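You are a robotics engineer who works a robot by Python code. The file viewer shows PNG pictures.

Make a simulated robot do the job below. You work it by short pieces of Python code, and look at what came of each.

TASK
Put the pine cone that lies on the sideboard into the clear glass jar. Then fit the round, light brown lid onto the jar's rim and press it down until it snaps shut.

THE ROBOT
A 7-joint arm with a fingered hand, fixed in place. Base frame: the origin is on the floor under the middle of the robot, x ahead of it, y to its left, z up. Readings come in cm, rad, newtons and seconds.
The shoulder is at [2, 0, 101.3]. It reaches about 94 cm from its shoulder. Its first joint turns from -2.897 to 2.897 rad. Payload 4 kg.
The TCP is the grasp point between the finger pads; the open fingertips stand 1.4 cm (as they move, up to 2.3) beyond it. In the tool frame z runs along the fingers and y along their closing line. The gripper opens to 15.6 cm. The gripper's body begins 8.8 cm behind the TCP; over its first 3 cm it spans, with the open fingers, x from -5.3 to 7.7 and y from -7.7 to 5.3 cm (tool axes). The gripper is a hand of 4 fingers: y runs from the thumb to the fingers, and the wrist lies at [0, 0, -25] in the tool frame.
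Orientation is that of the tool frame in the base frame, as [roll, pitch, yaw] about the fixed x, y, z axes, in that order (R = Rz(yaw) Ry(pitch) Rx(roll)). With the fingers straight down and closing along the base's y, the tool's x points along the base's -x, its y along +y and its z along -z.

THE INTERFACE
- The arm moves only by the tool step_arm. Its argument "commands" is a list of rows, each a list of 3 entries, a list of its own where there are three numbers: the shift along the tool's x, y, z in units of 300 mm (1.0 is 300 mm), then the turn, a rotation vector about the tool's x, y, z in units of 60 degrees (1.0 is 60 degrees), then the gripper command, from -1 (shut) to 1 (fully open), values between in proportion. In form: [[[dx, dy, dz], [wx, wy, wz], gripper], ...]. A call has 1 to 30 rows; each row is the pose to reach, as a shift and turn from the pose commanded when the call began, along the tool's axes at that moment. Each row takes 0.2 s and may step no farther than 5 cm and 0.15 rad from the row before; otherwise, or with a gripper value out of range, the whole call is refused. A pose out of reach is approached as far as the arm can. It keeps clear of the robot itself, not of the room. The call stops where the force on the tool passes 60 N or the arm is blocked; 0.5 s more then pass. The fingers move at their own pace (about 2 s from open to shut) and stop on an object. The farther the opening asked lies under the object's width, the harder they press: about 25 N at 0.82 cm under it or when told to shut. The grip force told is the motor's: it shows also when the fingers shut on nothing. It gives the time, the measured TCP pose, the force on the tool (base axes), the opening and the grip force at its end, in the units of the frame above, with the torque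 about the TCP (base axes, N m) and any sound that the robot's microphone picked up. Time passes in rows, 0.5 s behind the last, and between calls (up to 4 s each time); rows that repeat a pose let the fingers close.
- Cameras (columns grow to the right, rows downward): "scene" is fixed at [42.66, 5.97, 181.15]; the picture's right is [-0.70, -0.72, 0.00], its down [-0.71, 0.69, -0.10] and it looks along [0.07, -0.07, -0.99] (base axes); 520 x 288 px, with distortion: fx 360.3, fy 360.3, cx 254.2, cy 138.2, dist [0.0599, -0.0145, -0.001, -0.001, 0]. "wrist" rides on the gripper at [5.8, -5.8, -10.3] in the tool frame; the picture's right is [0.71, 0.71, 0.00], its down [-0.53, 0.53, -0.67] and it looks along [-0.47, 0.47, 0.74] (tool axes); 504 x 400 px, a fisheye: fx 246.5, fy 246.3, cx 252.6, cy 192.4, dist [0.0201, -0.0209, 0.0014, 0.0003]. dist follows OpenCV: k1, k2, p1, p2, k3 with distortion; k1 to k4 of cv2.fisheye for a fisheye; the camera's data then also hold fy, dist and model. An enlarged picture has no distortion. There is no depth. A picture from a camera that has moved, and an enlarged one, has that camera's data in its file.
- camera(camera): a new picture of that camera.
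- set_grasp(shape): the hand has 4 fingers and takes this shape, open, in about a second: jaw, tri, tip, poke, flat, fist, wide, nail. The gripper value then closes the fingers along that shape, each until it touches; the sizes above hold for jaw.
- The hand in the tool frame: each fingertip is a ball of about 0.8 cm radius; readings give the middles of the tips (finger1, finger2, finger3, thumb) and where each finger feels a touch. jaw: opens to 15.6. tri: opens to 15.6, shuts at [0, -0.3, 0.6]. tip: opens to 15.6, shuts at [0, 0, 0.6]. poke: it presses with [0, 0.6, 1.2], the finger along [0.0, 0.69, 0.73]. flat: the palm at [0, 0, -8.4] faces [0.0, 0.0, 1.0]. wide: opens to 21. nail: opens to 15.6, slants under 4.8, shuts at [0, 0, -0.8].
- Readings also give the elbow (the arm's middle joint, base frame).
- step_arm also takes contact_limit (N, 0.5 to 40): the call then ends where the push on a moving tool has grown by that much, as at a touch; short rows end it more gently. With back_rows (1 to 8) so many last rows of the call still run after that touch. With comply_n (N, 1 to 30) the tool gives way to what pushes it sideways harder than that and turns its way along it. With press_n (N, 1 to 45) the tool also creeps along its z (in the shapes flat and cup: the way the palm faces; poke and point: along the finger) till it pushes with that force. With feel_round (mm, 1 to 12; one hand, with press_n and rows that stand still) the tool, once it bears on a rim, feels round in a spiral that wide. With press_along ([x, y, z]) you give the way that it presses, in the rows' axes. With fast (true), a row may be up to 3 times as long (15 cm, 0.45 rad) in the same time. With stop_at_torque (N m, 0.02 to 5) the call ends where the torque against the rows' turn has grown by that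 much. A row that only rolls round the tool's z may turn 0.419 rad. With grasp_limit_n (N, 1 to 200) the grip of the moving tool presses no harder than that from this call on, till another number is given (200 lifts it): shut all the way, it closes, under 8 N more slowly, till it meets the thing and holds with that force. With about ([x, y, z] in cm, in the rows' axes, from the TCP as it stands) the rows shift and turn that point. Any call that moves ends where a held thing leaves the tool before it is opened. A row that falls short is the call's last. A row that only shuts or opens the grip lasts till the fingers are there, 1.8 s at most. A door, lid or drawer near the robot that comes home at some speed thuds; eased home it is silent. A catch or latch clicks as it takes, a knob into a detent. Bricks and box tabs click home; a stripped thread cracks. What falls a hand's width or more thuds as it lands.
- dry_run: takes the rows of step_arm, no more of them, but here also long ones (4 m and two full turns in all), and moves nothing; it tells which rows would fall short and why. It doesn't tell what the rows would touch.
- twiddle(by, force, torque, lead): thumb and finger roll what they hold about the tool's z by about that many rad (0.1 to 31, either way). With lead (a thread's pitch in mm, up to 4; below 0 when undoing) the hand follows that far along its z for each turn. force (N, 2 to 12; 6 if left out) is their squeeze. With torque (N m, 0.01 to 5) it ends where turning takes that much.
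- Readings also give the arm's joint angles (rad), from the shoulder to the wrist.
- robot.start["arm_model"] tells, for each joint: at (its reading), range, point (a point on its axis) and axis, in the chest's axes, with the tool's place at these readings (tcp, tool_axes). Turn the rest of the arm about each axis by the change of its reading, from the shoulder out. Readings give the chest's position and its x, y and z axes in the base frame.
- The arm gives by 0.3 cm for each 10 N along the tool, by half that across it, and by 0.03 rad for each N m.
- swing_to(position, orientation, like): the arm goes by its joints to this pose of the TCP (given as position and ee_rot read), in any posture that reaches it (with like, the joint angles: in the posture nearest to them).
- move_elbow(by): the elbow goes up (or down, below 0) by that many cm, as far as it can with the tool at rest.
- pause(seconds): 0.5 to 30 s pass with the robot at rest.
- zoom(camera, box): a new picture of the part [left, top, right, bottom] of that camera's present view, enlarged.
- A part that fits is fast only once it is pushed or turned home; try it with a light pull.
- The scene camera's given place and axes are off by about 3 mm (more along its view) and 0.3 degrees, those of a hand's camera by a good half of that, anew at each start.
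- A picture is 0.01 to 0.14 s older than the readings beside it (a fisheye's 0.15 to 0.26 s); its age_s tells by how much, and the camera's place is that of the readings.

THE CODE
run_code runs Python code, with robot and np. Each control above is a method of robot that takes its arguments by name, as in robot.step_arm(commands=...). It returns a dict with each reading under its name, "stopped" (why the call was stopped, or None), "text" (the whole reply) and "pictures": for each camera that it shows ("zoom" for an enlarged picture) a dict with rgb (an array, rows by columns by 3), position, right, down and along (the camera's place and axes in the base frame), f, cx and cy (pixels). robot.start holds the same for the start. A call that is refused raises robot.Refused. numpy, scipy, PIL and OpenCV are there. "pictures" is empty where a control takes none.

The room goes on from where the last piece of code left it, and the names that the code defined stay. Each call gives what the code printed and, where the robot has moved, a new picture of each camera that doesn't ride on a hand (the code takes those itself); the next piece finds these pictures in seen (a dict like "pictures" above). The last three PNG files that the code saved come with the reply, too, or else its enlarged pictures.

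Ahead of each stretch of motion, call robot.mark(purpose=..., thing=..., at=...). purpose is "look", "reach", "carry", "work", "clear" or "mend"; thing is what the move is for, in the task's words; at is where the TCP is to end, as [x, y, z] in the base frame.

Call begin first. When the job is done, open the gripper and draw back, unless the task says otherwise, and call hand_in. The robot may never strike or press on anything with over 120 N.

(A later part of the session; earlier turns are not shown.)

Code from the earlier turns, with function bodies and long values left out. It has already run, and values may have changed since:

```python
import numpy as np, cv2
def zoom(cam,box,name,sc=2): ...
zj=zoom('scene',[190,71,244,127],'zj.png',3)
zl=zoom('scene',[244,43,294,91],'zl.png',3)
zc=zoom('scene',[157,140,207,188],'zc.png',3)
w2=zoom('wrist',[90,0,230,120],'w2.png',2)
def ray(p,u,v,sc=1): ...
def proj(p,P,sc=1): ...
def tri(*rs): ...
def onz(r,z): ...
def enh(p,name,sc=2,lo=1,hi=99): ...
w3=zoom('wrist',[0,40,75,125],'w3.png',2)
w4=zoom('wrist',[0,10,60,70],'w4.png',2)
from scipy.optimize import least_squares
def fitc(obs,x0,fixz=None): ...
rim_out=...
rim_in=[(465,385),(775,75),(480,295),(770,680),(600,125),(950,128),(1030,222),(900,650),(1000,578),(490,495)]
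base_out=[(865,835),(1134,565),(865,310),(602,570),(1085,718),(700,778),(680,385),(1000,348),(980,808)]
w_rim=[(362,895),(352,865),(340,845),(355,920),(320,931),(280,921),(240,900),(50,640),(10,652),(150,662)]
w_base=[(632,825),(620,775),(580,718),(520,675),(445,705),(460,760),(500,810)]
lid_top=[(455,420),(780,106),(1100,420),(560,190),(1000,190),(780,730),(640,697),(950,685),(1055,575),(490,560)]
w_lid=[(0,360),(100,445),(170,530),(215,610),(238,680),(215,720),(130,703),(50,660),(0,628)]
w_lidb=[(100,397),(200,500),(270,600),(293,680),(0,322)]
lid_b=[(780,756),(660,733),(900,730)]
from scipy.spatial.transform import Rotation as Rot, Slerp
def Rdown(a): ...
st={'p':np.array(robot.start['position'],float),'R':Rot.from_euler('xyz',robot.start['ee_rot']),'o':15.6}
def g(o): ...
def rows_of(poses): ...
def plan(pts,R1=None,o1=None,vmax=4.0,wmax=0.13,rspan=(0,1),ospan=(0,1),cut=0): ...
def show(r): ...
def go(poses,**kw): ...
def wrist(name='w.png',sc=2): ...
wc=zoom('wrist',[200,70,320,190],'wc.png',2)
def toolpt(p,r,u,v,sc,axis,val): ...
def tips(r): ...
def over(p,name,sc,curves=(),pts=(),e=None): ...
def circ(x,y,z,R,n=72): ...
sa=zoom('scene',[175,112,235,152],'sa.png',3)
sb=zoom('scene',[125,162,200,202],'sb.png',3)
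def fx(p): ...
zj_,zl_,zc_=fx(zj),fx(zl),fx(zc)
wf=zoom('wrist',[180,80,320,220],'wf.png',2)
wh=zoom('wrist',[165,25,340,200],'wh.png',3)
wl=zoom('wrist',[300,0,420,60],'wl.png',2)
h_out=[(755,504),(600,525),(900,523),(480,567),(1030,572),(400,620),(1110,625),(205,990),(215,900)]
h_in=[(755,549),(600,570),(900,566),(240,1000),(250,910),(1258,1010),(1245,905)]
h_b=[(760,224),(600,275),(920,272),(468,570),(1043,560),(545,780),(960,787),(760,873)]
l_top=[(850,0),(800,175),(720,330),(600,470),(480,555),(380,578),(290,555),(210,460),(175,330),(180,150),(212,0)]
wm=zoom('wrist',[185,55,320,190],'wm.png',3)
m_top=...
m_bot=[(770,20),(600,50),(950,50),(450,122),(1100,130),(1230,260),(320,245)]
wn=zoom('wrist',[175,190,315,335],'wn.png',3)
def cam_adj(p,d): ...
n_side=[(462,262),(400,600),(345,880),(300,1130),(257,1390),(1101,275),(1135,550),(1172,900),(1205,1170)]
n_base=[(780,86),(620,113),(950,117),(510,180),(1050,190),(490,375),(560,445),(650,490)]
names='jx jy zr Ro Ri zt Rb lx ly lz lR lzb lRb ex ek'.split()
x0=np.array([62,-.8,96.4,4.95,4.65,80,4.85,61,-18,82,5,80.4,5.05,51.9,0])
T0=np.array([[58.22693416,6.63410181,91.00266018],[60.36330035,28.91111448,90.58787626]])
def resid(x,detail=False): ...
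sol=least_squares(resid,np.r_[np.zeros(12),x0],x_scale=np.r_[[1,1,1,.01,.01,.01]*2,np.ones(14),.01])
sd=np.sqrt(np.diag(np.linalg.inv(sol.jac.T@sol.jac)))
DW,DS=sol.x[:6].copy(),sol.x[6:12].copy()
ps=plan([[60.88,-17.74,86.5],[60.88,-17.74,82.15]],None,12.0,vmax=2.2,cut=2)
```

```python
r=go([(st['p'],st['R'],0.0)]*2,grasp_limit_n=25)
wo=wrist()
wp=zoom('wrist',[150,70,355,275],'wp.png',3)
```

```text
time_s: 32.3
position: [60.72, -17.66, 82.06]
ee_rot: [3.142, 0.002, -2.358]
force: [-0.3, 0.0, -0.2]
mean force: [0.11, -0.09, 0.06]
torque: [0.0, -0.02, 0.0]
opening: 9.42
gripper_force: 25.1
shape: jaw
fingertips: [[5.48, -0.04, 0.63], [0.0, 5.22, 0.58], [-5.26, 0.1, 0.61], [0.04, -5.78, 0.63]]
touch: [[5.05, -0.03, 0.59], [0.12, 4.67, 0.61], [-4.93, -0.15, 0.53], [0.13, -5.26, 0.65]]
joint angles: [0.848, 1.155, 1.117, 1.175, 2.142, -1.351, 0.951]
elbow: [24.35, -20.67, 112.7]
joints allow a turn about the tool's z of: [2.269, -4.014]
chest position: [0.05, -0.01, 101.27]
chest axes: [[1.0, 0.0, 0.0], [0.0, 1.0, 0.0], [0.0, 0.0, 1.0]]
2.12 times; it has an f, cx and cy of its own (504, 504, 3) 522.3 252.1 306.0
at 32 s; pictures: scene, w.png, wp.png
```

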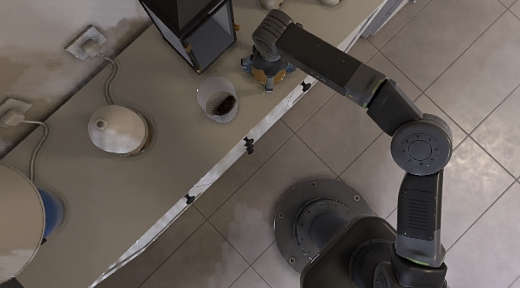

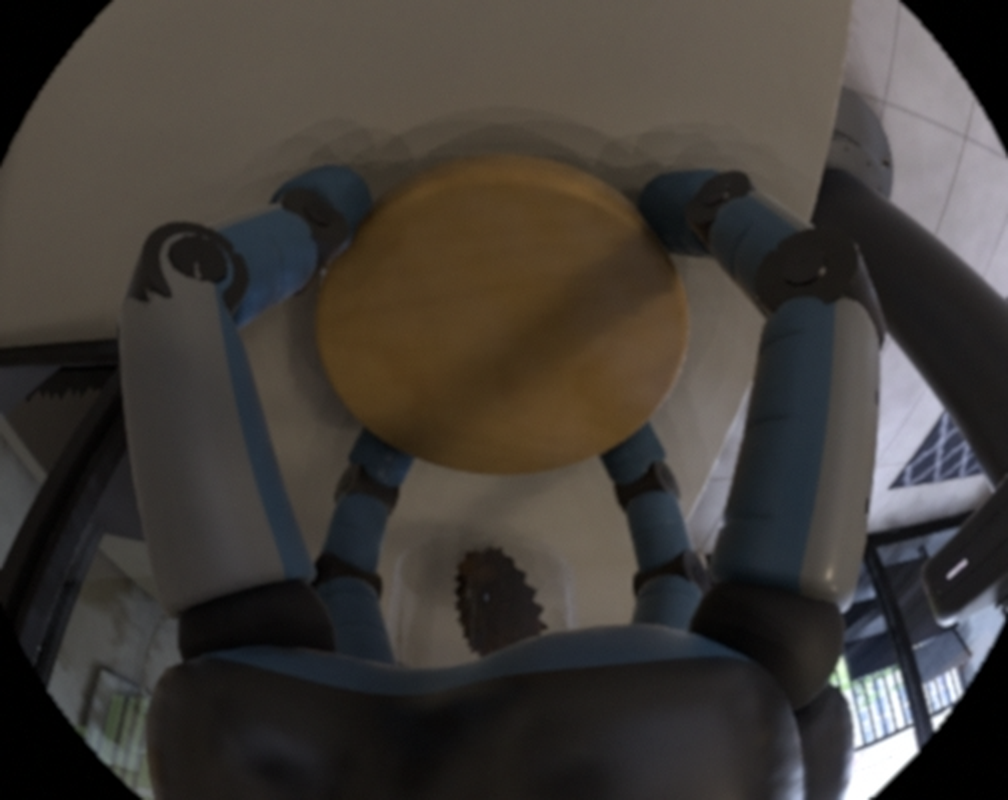

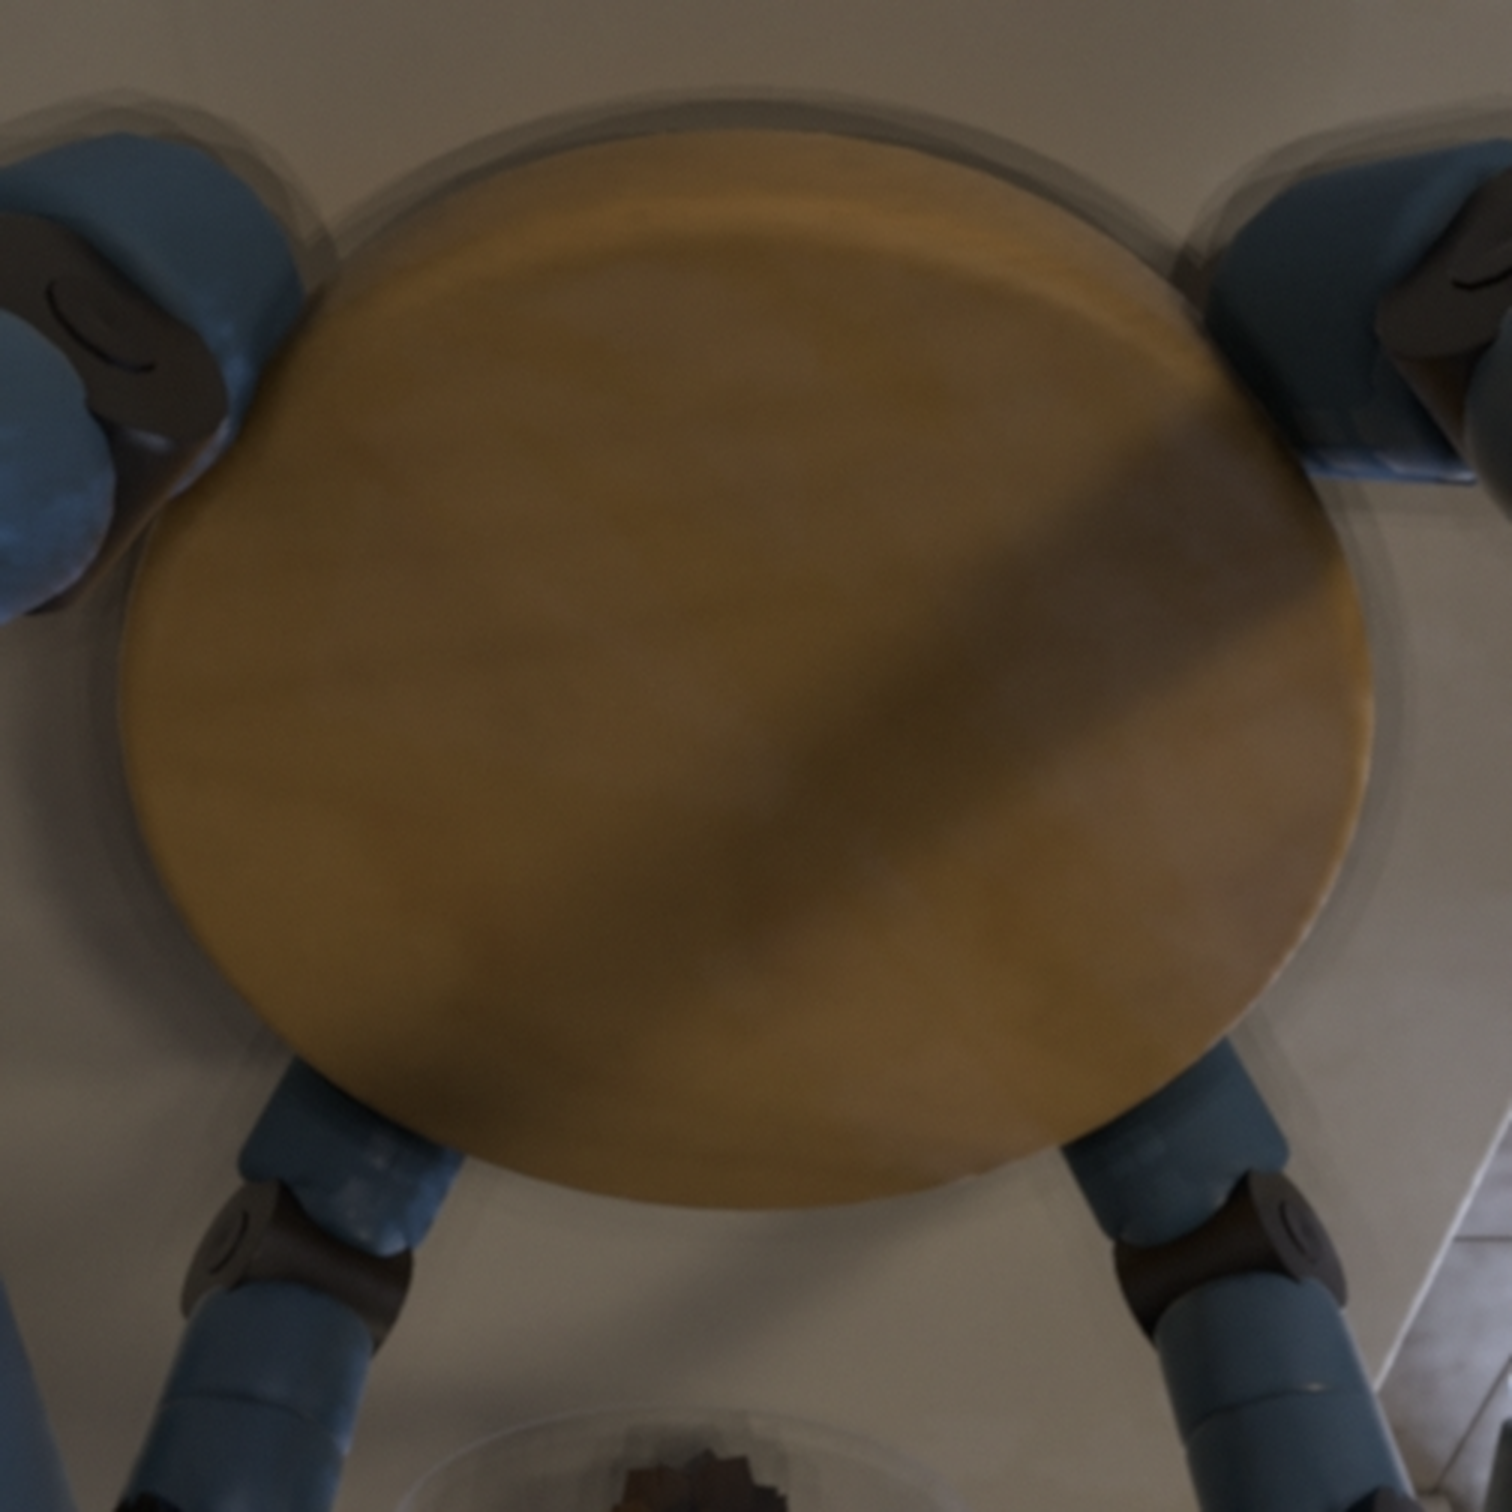

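```python
p_top=[(120,700),(150,870),(230,1000),(560,1188),(750,1210),(950,1183),(1290,960),(1355,820),(1372,700),(150,540),(1340,560),(750,212),(550,235),(950,238)]
p_bot=[(750,128),(560,155),(950,157),(420,210),(1100,228)]
ft=fitc([(cam_adj(wp,DW),3,p_top)],[61,-18,82.4,5],82.39); print(ft)
for z in (82.1,82.7): print(fitc([(cam_adj(wp,DW),3,p_top)],[61,-18,82.4,5],z)[0])
print(fitc([(cam_adj(wp,DW),3,p_top),(cam_adj(wm,DW),3,m_top)],[61,-18,82.4,5])[0])
Rm=Rot.from_euler('xyz',r['ee_rot'])
print('lid in tool',Rm.inv().apply(ft[0][:3]-np.array(r['position'])))
```

```text
(array([ 60.88, -17.71,  82.39,   4.92]), array([-0.01,  0.02,  0.05, -0.01, -0.04, -0.03,  0.02,  0.01,  0.03,
        0.02,  0.01, -0.03, -0.03, -0.01,  0.  ]))
[ 60.89 -17.47  82.1    5.06]
[ 60.88 -17.96  82.7    4.77]
[ 60.86 -17.78  82.48   4.88]
lid in tool [-0.07870957 -0.14848609 -0.32978278]
at 32 s; pictures: none, as the robot has not moved
```

```python
robot.mark(purpose='carry',thing='lid',at=[61.75,-0.48,98.0])
ps=plan([[60.88,-17.74,103],[61.8,-0.5,103],[61.8,-0.5,99.6]],vmax=3.2,cut=3)
for p_,_,_ in ps:
    if p_[2]<100.5: print(p_.round(1), round(np.hypot(p_[0]-61.9,p_[1]+.57),1))
```

```text
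[ 60.9 -17.7  82.5] 17.2
[ 60.9 -17.7  83.7] 17.2
[ 60.9 -17.7  85.6] 17.2
[ 60.9 -17.7  88.3] 17.2
[ 60.9 -17.7  91.3] 17.2
[ 60.9 -17.5  94.4] 17.0
[ 60.9 -17.   97.4] 16.5
[ 61.  -15.8 100.2] 15.2
[ 61.8  -0.5 100. ] 0.1
[61.8 -0.5 99.6] 0.1
at 32 s; pictures: none, as the robot has not moved
```

```python
r=go(ps)
wq=wrist()
wr=zoom('wrist',[150,25,355,260],'wr.png',3); enh(wr,'wr.png',3,10,97)
sk=zoom('scene',[175,65,255,135],'sk.png',3)
```

```text
time_s: 36.0
position: [61.8, -0.57, 99.54]
ee_rot: [3.142, 0.002, -2.358]
force: [1.0, -0.4, 0.2]
torque: [0.02, -0.01, 0.01]
opening: 9.43
gripper_force: 25.0
shape: jaw
fingertips: [[5.48, -0.04, 0.63], [-0.04, 5.14, 0.62], [-5.23, -0.08, 0.6], [0.04, -5.78, 0.63]]
touch: [[4.99, -0.13, 0.66], [0.0, 4.77, 0.57], [-4.9, -0.13, 0.66], [0.08, -5.27, 0.66]]
joint angles: [0.552, 0.948, 1.23, 1.012, 2.265, -1.648, 1.166]
elbow: [27.25, -11.23, 119.26]
joints allow a turn about the tool's z of: [1.92, -4.189]
chest position: [0.05, -0.01, 101.27]
chest axes: [[1.0, 0.0, 0.0], [0.0, 1.0, 0.0], [0.0, 0.0, 1.0]]
1.76 times; it has an f, cx and cy of its own (504, 504, 3) 432.7 252.1 374.6
4.14 times; it has an f, cx and cy of its own (289, 520, 3) 1491.1 421.5 301.8
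at 36 s; pictures: scene, w.png, wr.png, sk.png
```

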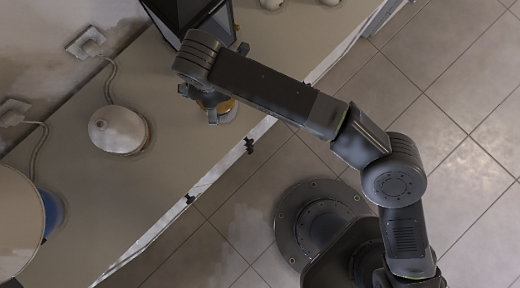

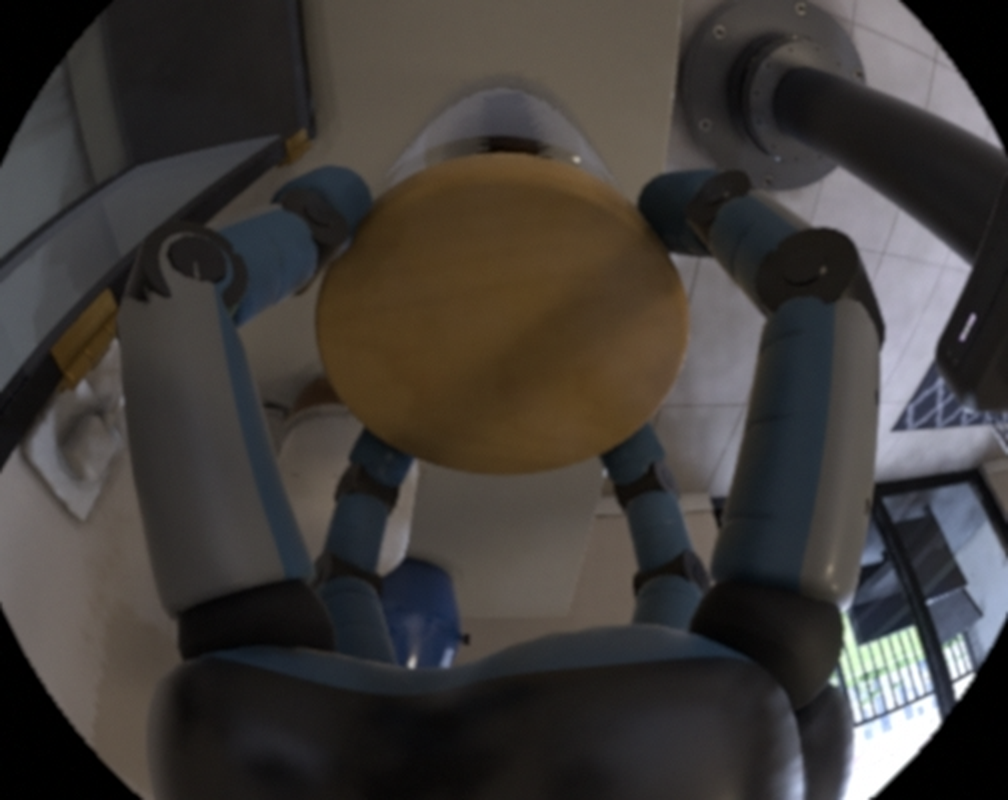

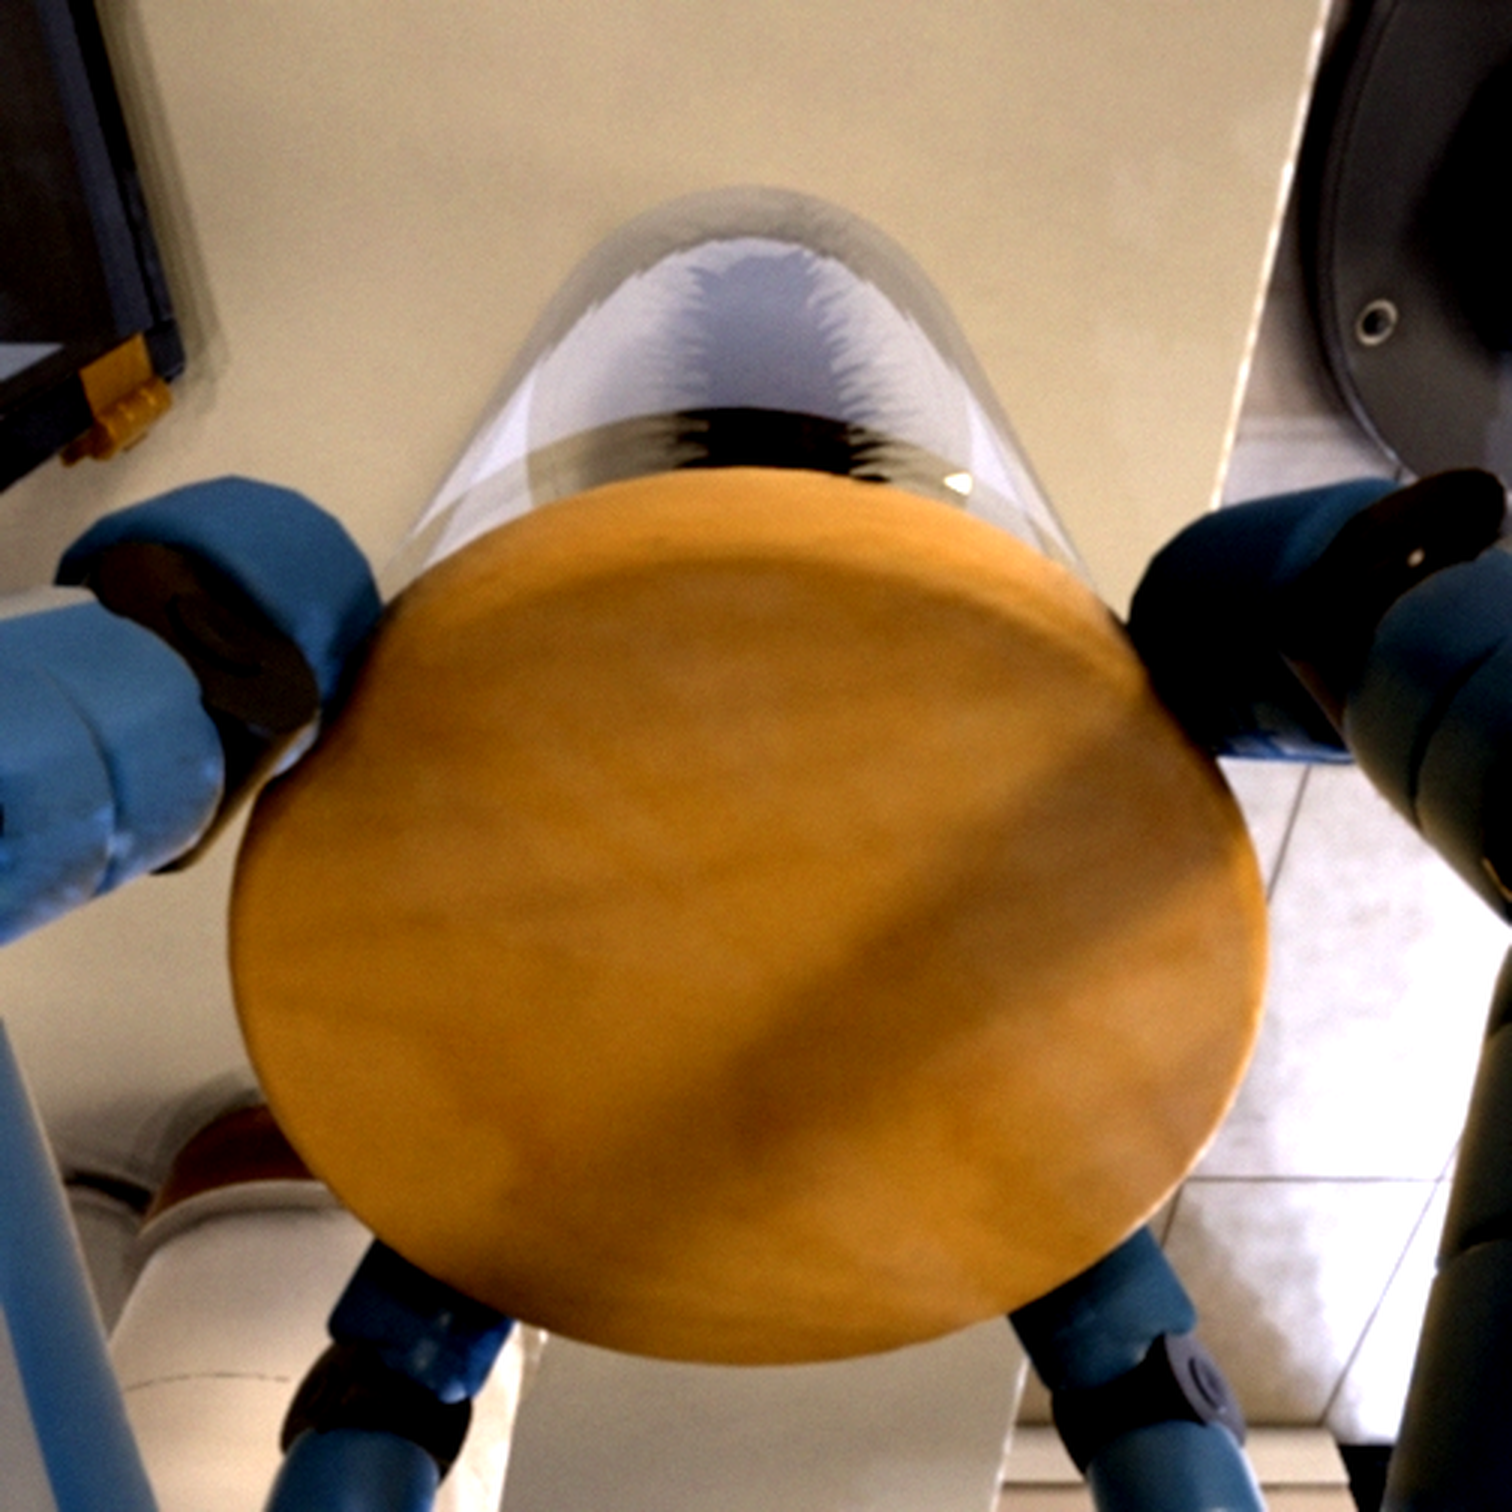

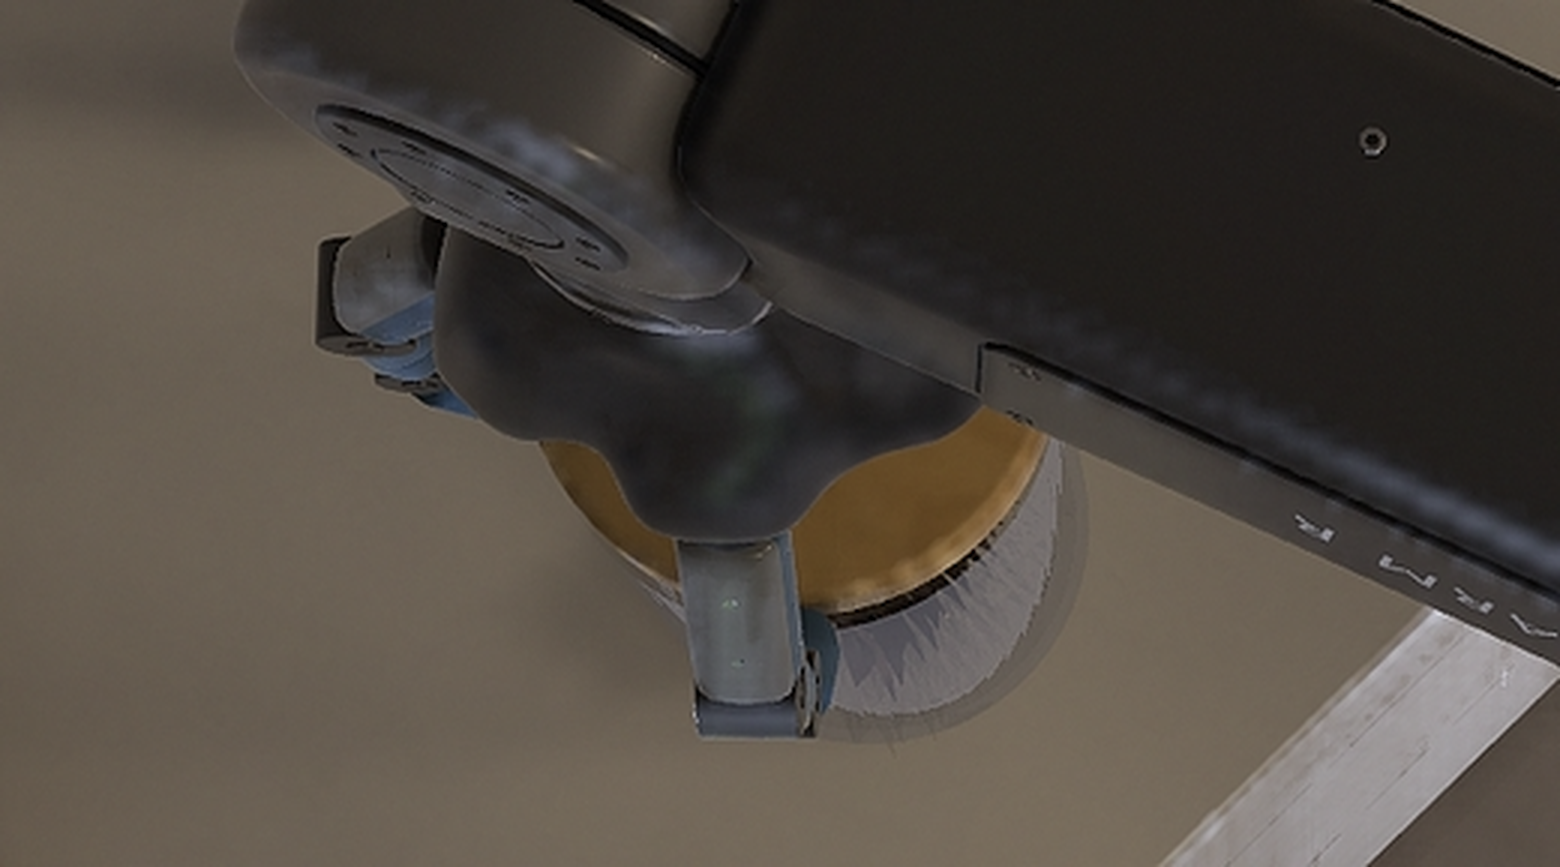

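```python
wra=cam_adj(wr,DW)
r_rim=[(750,407),(600,428),(900,428),(500,469),(1000,473),(430,515)]
r_base=[(750,184),(600,249),(900,247),(528,450),(972,440)]
r_top=[(229,930),(250,1060),(310,1170),(560,1340),(750,1364),(950,1337),(1190,1175),(1245,1070),(1268,930),(255,800),(1240,800)]
def fitR(obs,z,R):
    rs=[onz(ray(p,u,v,sc),z)[:2] for p,sc,pts in obs for u,v in pts]
    s=least_squares(lambda c:[np.hypot(*(q-c))-R for q in rs],[62,-.5]); return s.x.round(2),s.fun.round(2)
print('rim',fitR([(wra,3,r_rim)],96.38,4.92)); print('base',fitR([(wra,3,r_base)],80.16,4.8))
zt=82.39+99.54-82.06
print('lid',fitR([(wra,3,r_top)],zt,4.92))
ska=cam_adj(sk,DS)
print('scene lid',fitR([(ska,3,[(541,443),(580,510),(640,565),(850,610),(930,580),(1000,520),(1045,440)])],80.64+99.54-82.06+0.2,4.92))
print('scene rim',fitR([(ska,3,[(850,626),(900,610),(960,573),(1000,532)])],96.38,4.92))
```

```text
rim (array([61.81, -0.37]), array([-0.05, -0.04,  0.  , -0.  ,  0.05,  0.06]))
base (array([61.88, -0.36]), array([ 0.03, -0.02,  0.01, -0.12, -0.15]))
lid (array([61.74, -0.25]), array([ 0.06,  0.04,  0.05,  0.09, -0.02,  0.07,  0.07,  0.03,  0.06,
        0.11,  0.11]))
scene lid (array([61.75, -0.65]), array([ 0.06, -0.  , -0.06, -0.  ,  0.02,  0.01,  0.  ]))
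scene rim (array([61.89, -0.53]), array([-0.,  0.,  0., -0.]))
at 36 s; pictures: none, as the robot has not moved
```

```python
p0=st['p'].copy()
ps=[(np.array([61.88,-0.5,z]),st['R'],0.0) for z in (99.2,98.8,98.5,98.2,97.9,97.6,97.3,97.0,96.7)]
r=go(ps,contact_limit=5)
wq=wrist()
```

```text
time_s: 38.3
position: [61.81, -0.47, 97.57]
ee_rot: [3.142, 0.002, -2.358]
force: [0.5, 1.3, 1.7]
torque: [0.0, -0.05, 0.01]
opening: 9.43
gripper_force: 24.9
shape: jaw
fingertips: [[5.48, -0.04, 0.63], [-0.04, 5.14, 0.62], [-5.23, -0.08, 0.6], [0.04, -5.78, 0.63]]
touch: [[5.01, -0.07, 0.6], [0.1, 4.6, 0.69], [-4.89, -0.05, 0.57], [0.04, -5.37, 0.54]]
joint angles: [0.569, 0.962, 1.223, 1.059, 2.26, -1.602, 1.18]
elbow: [26.8, -11.8, 119.04]
joints allow a turn about the tool's z of: [1.92, -4.189]
chest position: [0.05, -0.01, 101.27]
chest axes: [[1.0, 0.0, 0.0], [0.0, 1.0, 0.0], [0.0, 0.0, 1.0]]
stopped in row 9: the force on the tool changed by as much as was asked; the commanded pose now lies on the row's line, as far along as the tool got
at 38 s; pictures: scene, w.png
```

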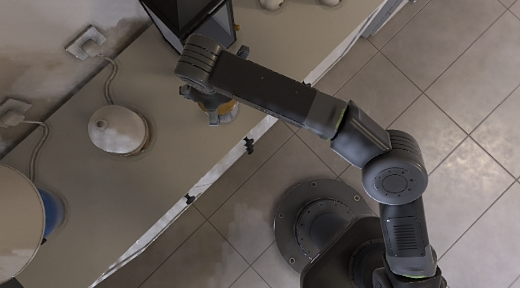

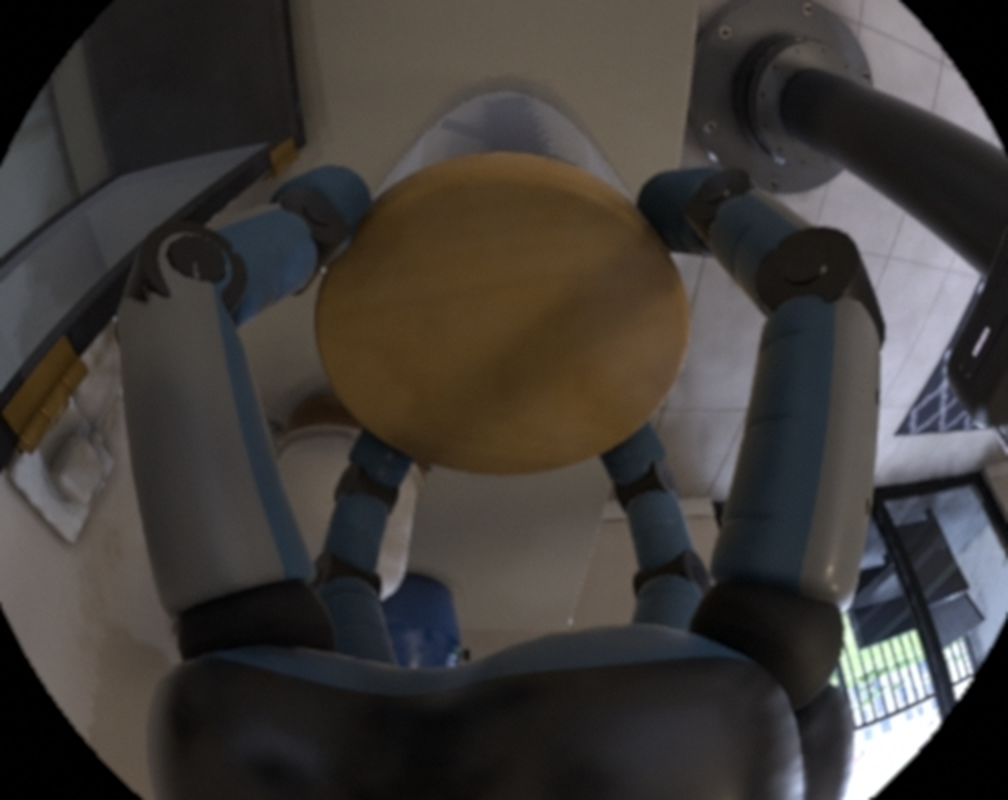

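```python
robot.mark(purpose='work',thing='lid',at=[61.8,-0.5,97.2])
r=go([(st['p'],st['R'],0.0)]*8,press_n=25)
wq=wrist()
```

```text
time_s: 40.0
position: [61.73, -0.63, 97.39]
ee_rot: [-3.134, 0.01, -2.355]
force: [-0.1, -0.1, 24.5]
mean force: [-0.41, 0.78, 18.0]
torque: [-0.08, 0.02, 0.05]
opening: 9.37
gripper_force: 25.2
shape: jaw
fingertips: [[5.48, -0.04, 0.63], [-0.04, 5.14, 0.62], [-5.23, -0.08, 0.6], [0.04, -5.78, 0.63]]
touch: [[5.02, -0.08, 0.59], [0.13, 4.61, 0.55], [-4.92, -0.05, 0.62], [0.17, -5.42, 0.59]]
joint angles: [0.574, 0.962, 1.223, 1.073, 2.257, -1.588, 1.183]
elbow: [26.82, -11.8, 119.03]
joints allow a turn about the tool's z of: [1.92, -4.189]
chest position: [0.01, -0.01, 101.27]
chest axes: [[1.0, 0.0, 0.0004], [0.0, 1.0, 0.0], [-0.0004, 0.0, 1.0]]
heard: snap
at 40 s; pictures: scene, w.png
```

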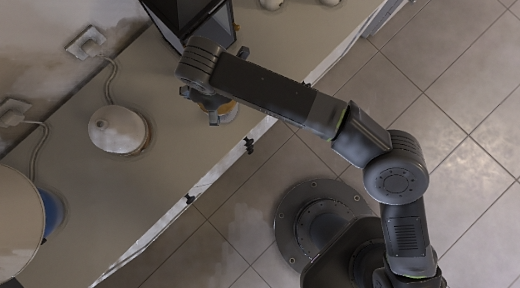

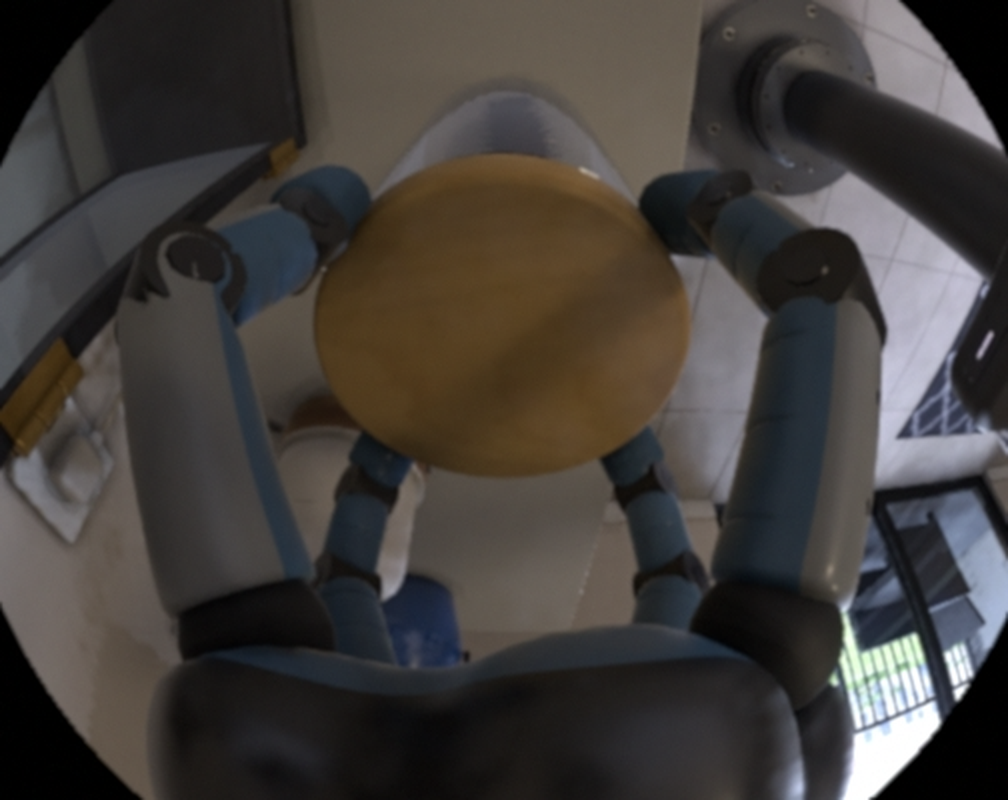

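```python
robot.mark(purpose='work',thing='lid',at=[61.8,-0.5,97.6])
r=robot.step_arm(commands=[[[0,0,-d/30],[0,0,0],-1] for d in (0.3,0.6,0.85,0.95,0.95,0.95,0.95)]); show(r)
wq=wrist()
```

```text
time_s: 41.5
position: [61.82, -0.52, 97.31]
ee_rot: [-3.135, 0.005, -2.355]
force: [-0.2, -0.3, 7.1]
mean force: [-0.57, 0.05, 7.25]
torque: [0.02, -0.03, 0.05]
opening: 9.38
gripper_force: 24.9
shape: jaw
fingertips: [[5.48, -0.04, 0.63], [-0.04, 5.14, 0.62], [-5.23, -0.08, 0.6], [0.04, -5.78, 0.63]]
touch: [[4.98, -0.1, 0.72], [0.13, 4.63, 0.58], [-4.87, -0.06, 0.59], [0.14, -5.37, 0.54]]
joint angles: [0.569, 0.962, 1.22, 1.065, 2.258, -1.595, 1.182]
elbow: [27.13, -11.74, 118.81]
joints allow a turn about the tool's z of: [1.92, -4.189]
chest position: [0.04, -0.01, 101.27]
chest axes: [[1.0, 0.0, 0.0001], [0.0, 1.0, 0.0], [-0.0001, 0.0, 1.0]]
at 42 s; pictures: scene, w.png
```

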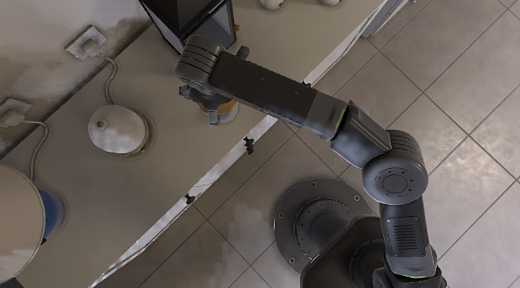

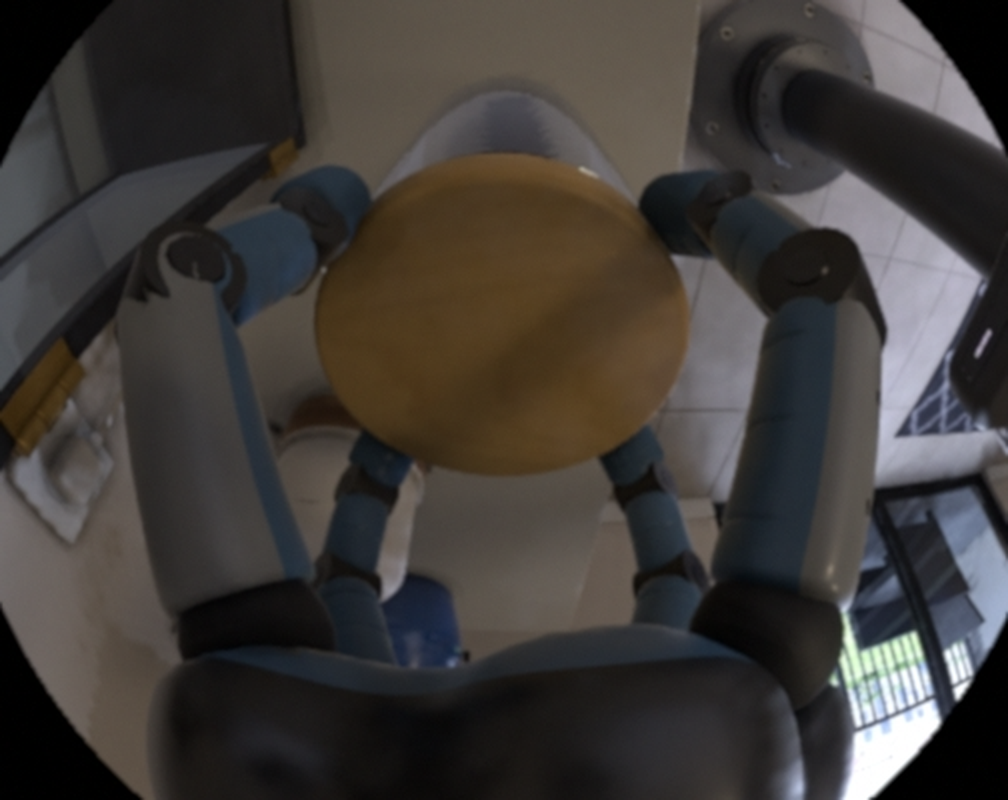

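```python
r=robot.step_arm(commands=[[[0,0,-d/30],[0,0,0],-1] for d in (0.3,0.55,0.55,0.55,0.55,0.55)]); show(r)
wq=wrist()
```

```text
time_s: 42.8
position: [61.83, -0.47, 97.52]
ee_rot: [-3.139, 0.004, -2.357]
force: [-0.2, 0.6, -5.0]
mean force: [0.02, 0.21, -3.83]
torque: [0.0, 0.0, 0.01]
opening: 9.42
gripper_force: 25.1
shape: jaw
fingertips: [[5.48, -0.04, 0.63], [-0.04, 5.14, 0.62], [-5.23, -0.08, 0.6], [0.04, -5.78, 0.63]]
touch: [[4.98, -0.13, 0.55], [0.06, 4.57, 0.62], [-4.89, -0.13, 0.66], [0.06, -5.41, 0.56]]
joint angles: [0.567, 0.962, 1.22, 1.059, 2.262, -1.6, 1.18]
elbow: [27.13, -11.74, 118.81]
joints allow a turn about the tool's z of: [1.92, -4.189]
chest position: [0.06, -0.01, 101.27]
chest axes: [[1.0, 0.0, -0.0001], [0.0, 1.0, 0.0], [0.0001, 0.0, 1.0]]
at 43 s; pictures: scene, w.png
```

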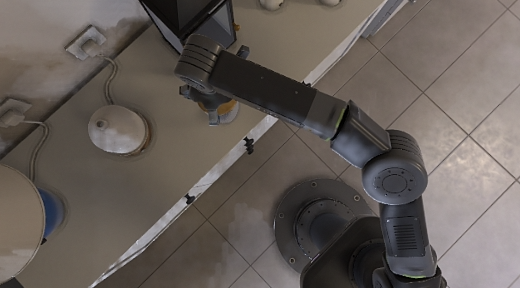

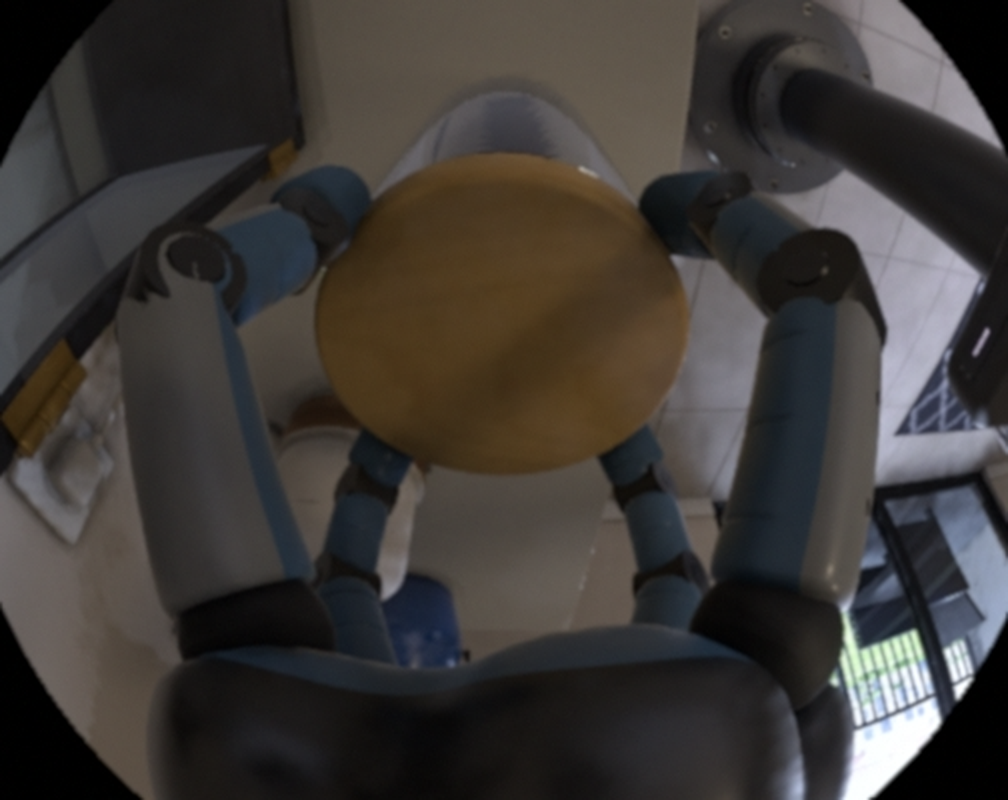

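```python
robot.mark(purpose='clear',thing='lid',at=[47,4,113])
r=robot.step_arm(commands=[[[0,0,0.2/30],[0,0,0],-1],[[0,0,0.2/30],[0,0,0],-1],[[0,0,0.2/30],[0,0,0],g(12.5)],[[0,0,0.2/30],[0,0,0],g(12.5)]]); show(r)
st['p']=np.array(r['position'],float); st['R']=Rot.from_euler('xyz',r['ee_rot']); st['o']=12.5
assert r['opening']>11.5 and not r['stopped']
ps=plan([[61.8,-0.5,108],[47,4,113]],None,15.6,vmax=3.5,ospan=(0.15,0.7),cut=3)
r=go(ps)
wq=wrist()
sk=zoom('scene',[175,60,255,135],'sk.png',3)
```

```text
time_s: 44.9
position: [61.83, -0.46, 97.52]
ee_rot: [-3.139, 0.004, -2.357]
force: [0.6, 0.0, 0.2]
mean force: [-0.24, -0.02, -0.19]
torque: [0.02, 0.02, 0.0]
opening: 12.23
gripper_force: 0.0
shape: jaw
fingertips: [[7.19, 0.08, 0.62], [-0.03, 7.16, 0.58], [-6.99, -0.03, 0.59], [0.05, -7.07, 0.57]]
joint angles: [0.567, 0.963, 1.22, 1.058, 2.262, -1.602, 1.18]
elbow: [27.13, -11.74, 118.81]
joints allow a turn about the tool's z of: [1.92, -4.189]
chest position: [0.05, -0.01, 101.27]
chest axes: [[1.0, 0.0, 0.0], [0.0, 1.0, 0.0], [0.0, 0.0, 1.0]]
time_s: 47.4
position: [47.02, 3.94, 112.99]
ee_rot: [-3.139, 0.004, -2.357]
force: [0.0, -0.1, 0.4]
torque: [-0.03, 0.0, -0.03]
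opening: 15.58
gripper_force: 0.0
shape: jaw
fingertips: [[8.62, 0.04, 0.58], [-0.07, 8.55, 0.6], [-8.58, -0.03, 0.55], [-0.1, -8.59, 0.57]]
joint angles: [0.949, 0.557, 1.567, 1.377, 2.574, -1.728, 1.302]
elbow: [15.31, -11.99, 128.72]
joints allow a turn about the tool's z of: [1.92, -4.538]
chest position: [0.05, -0.01, 101.27]
chest axes: [[1.0, 0.0, 0.0], [0.0, 1.0, 0.0], [0.0, 0.0, 1.0]]
3.86 times; it has an f, cx and cy of its own (289, 520, 3) 1392.1 410.8 300.9
at 47 s; pictures: scene, w.png, sk.png
```

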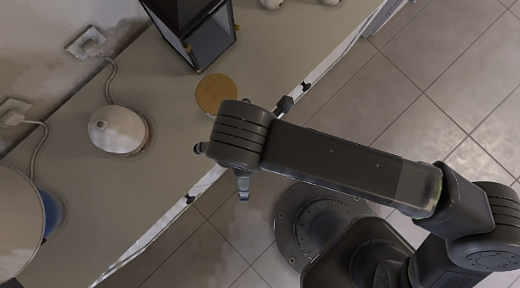

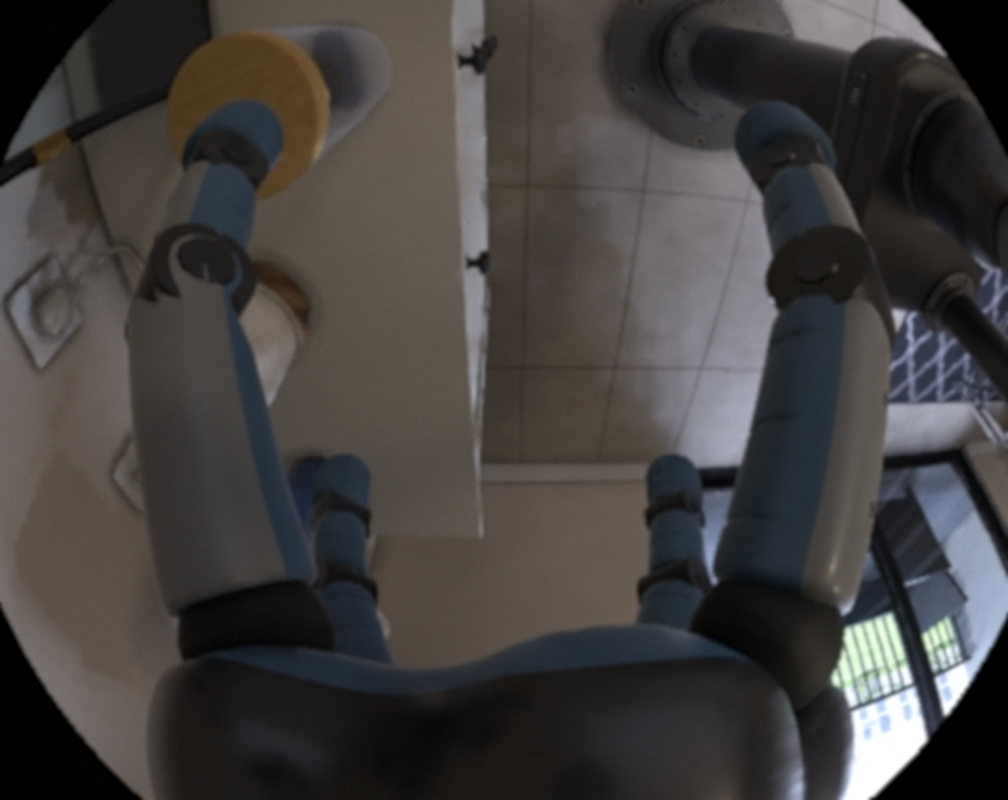

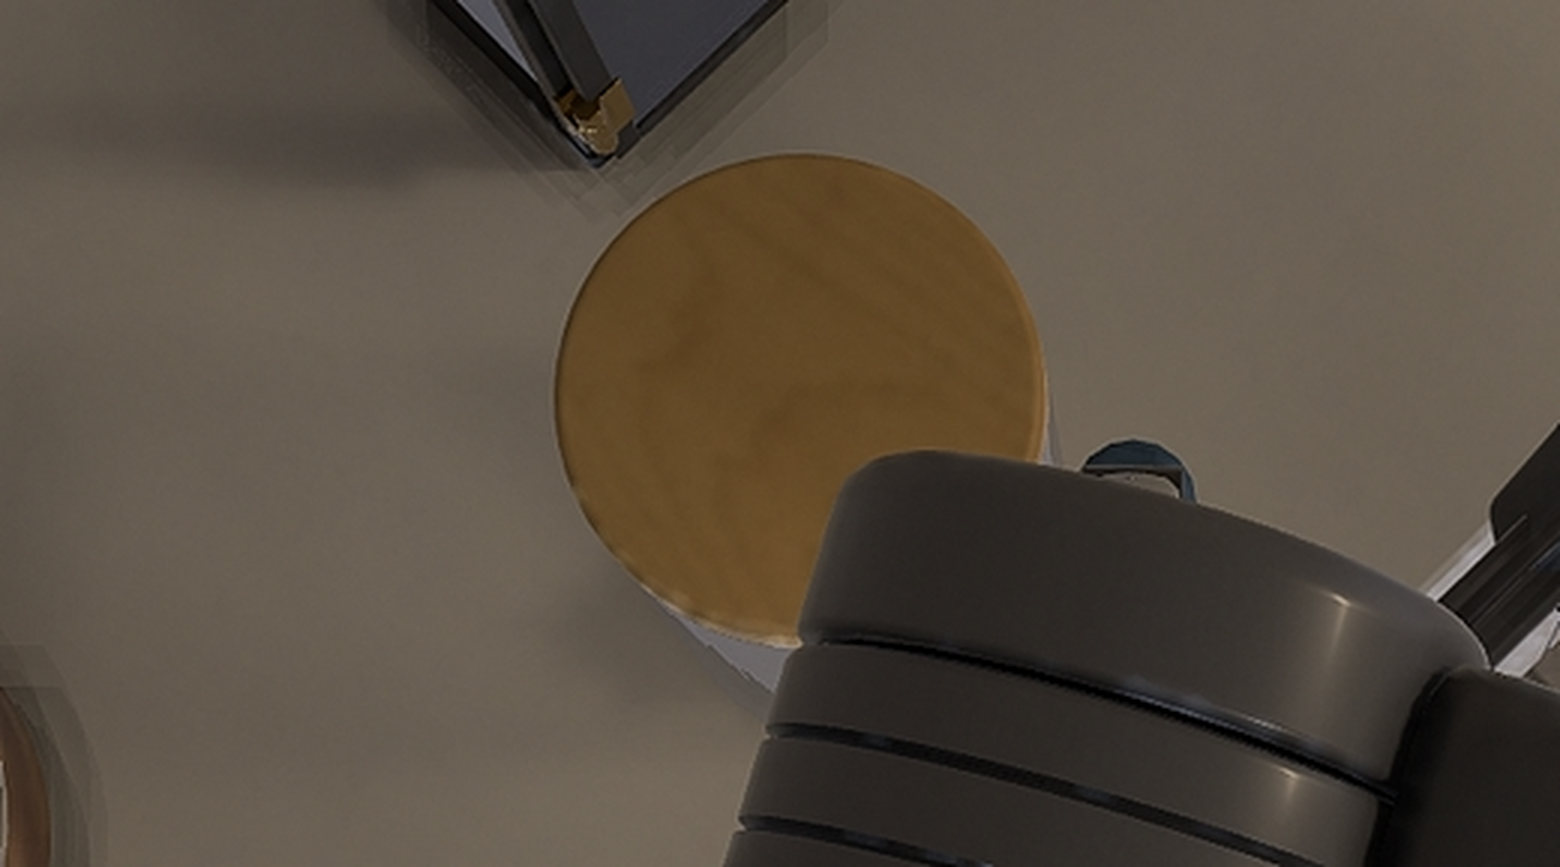

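```python
wz=zoom('wrist',[85,5,205,105],'wz.png',3); enh(wz,'wz.png',3,2,99)
print(fitR([(cam_adj(sk,DS),3,[(556,390),(810,153),(1044,390),(630,225),(975,222),(600,540)])],97.85,4.92))
```

```text
2.32 times; it has an f, cx and cy of its own (504, 504, 3) 571.8 620.4 706.1
(array([61.69, -0.7 ]), array([-0.03,  0.02, -0.04, -0.03,  0.03,  0.03]))
at 47 s; pictures: wz.png
```

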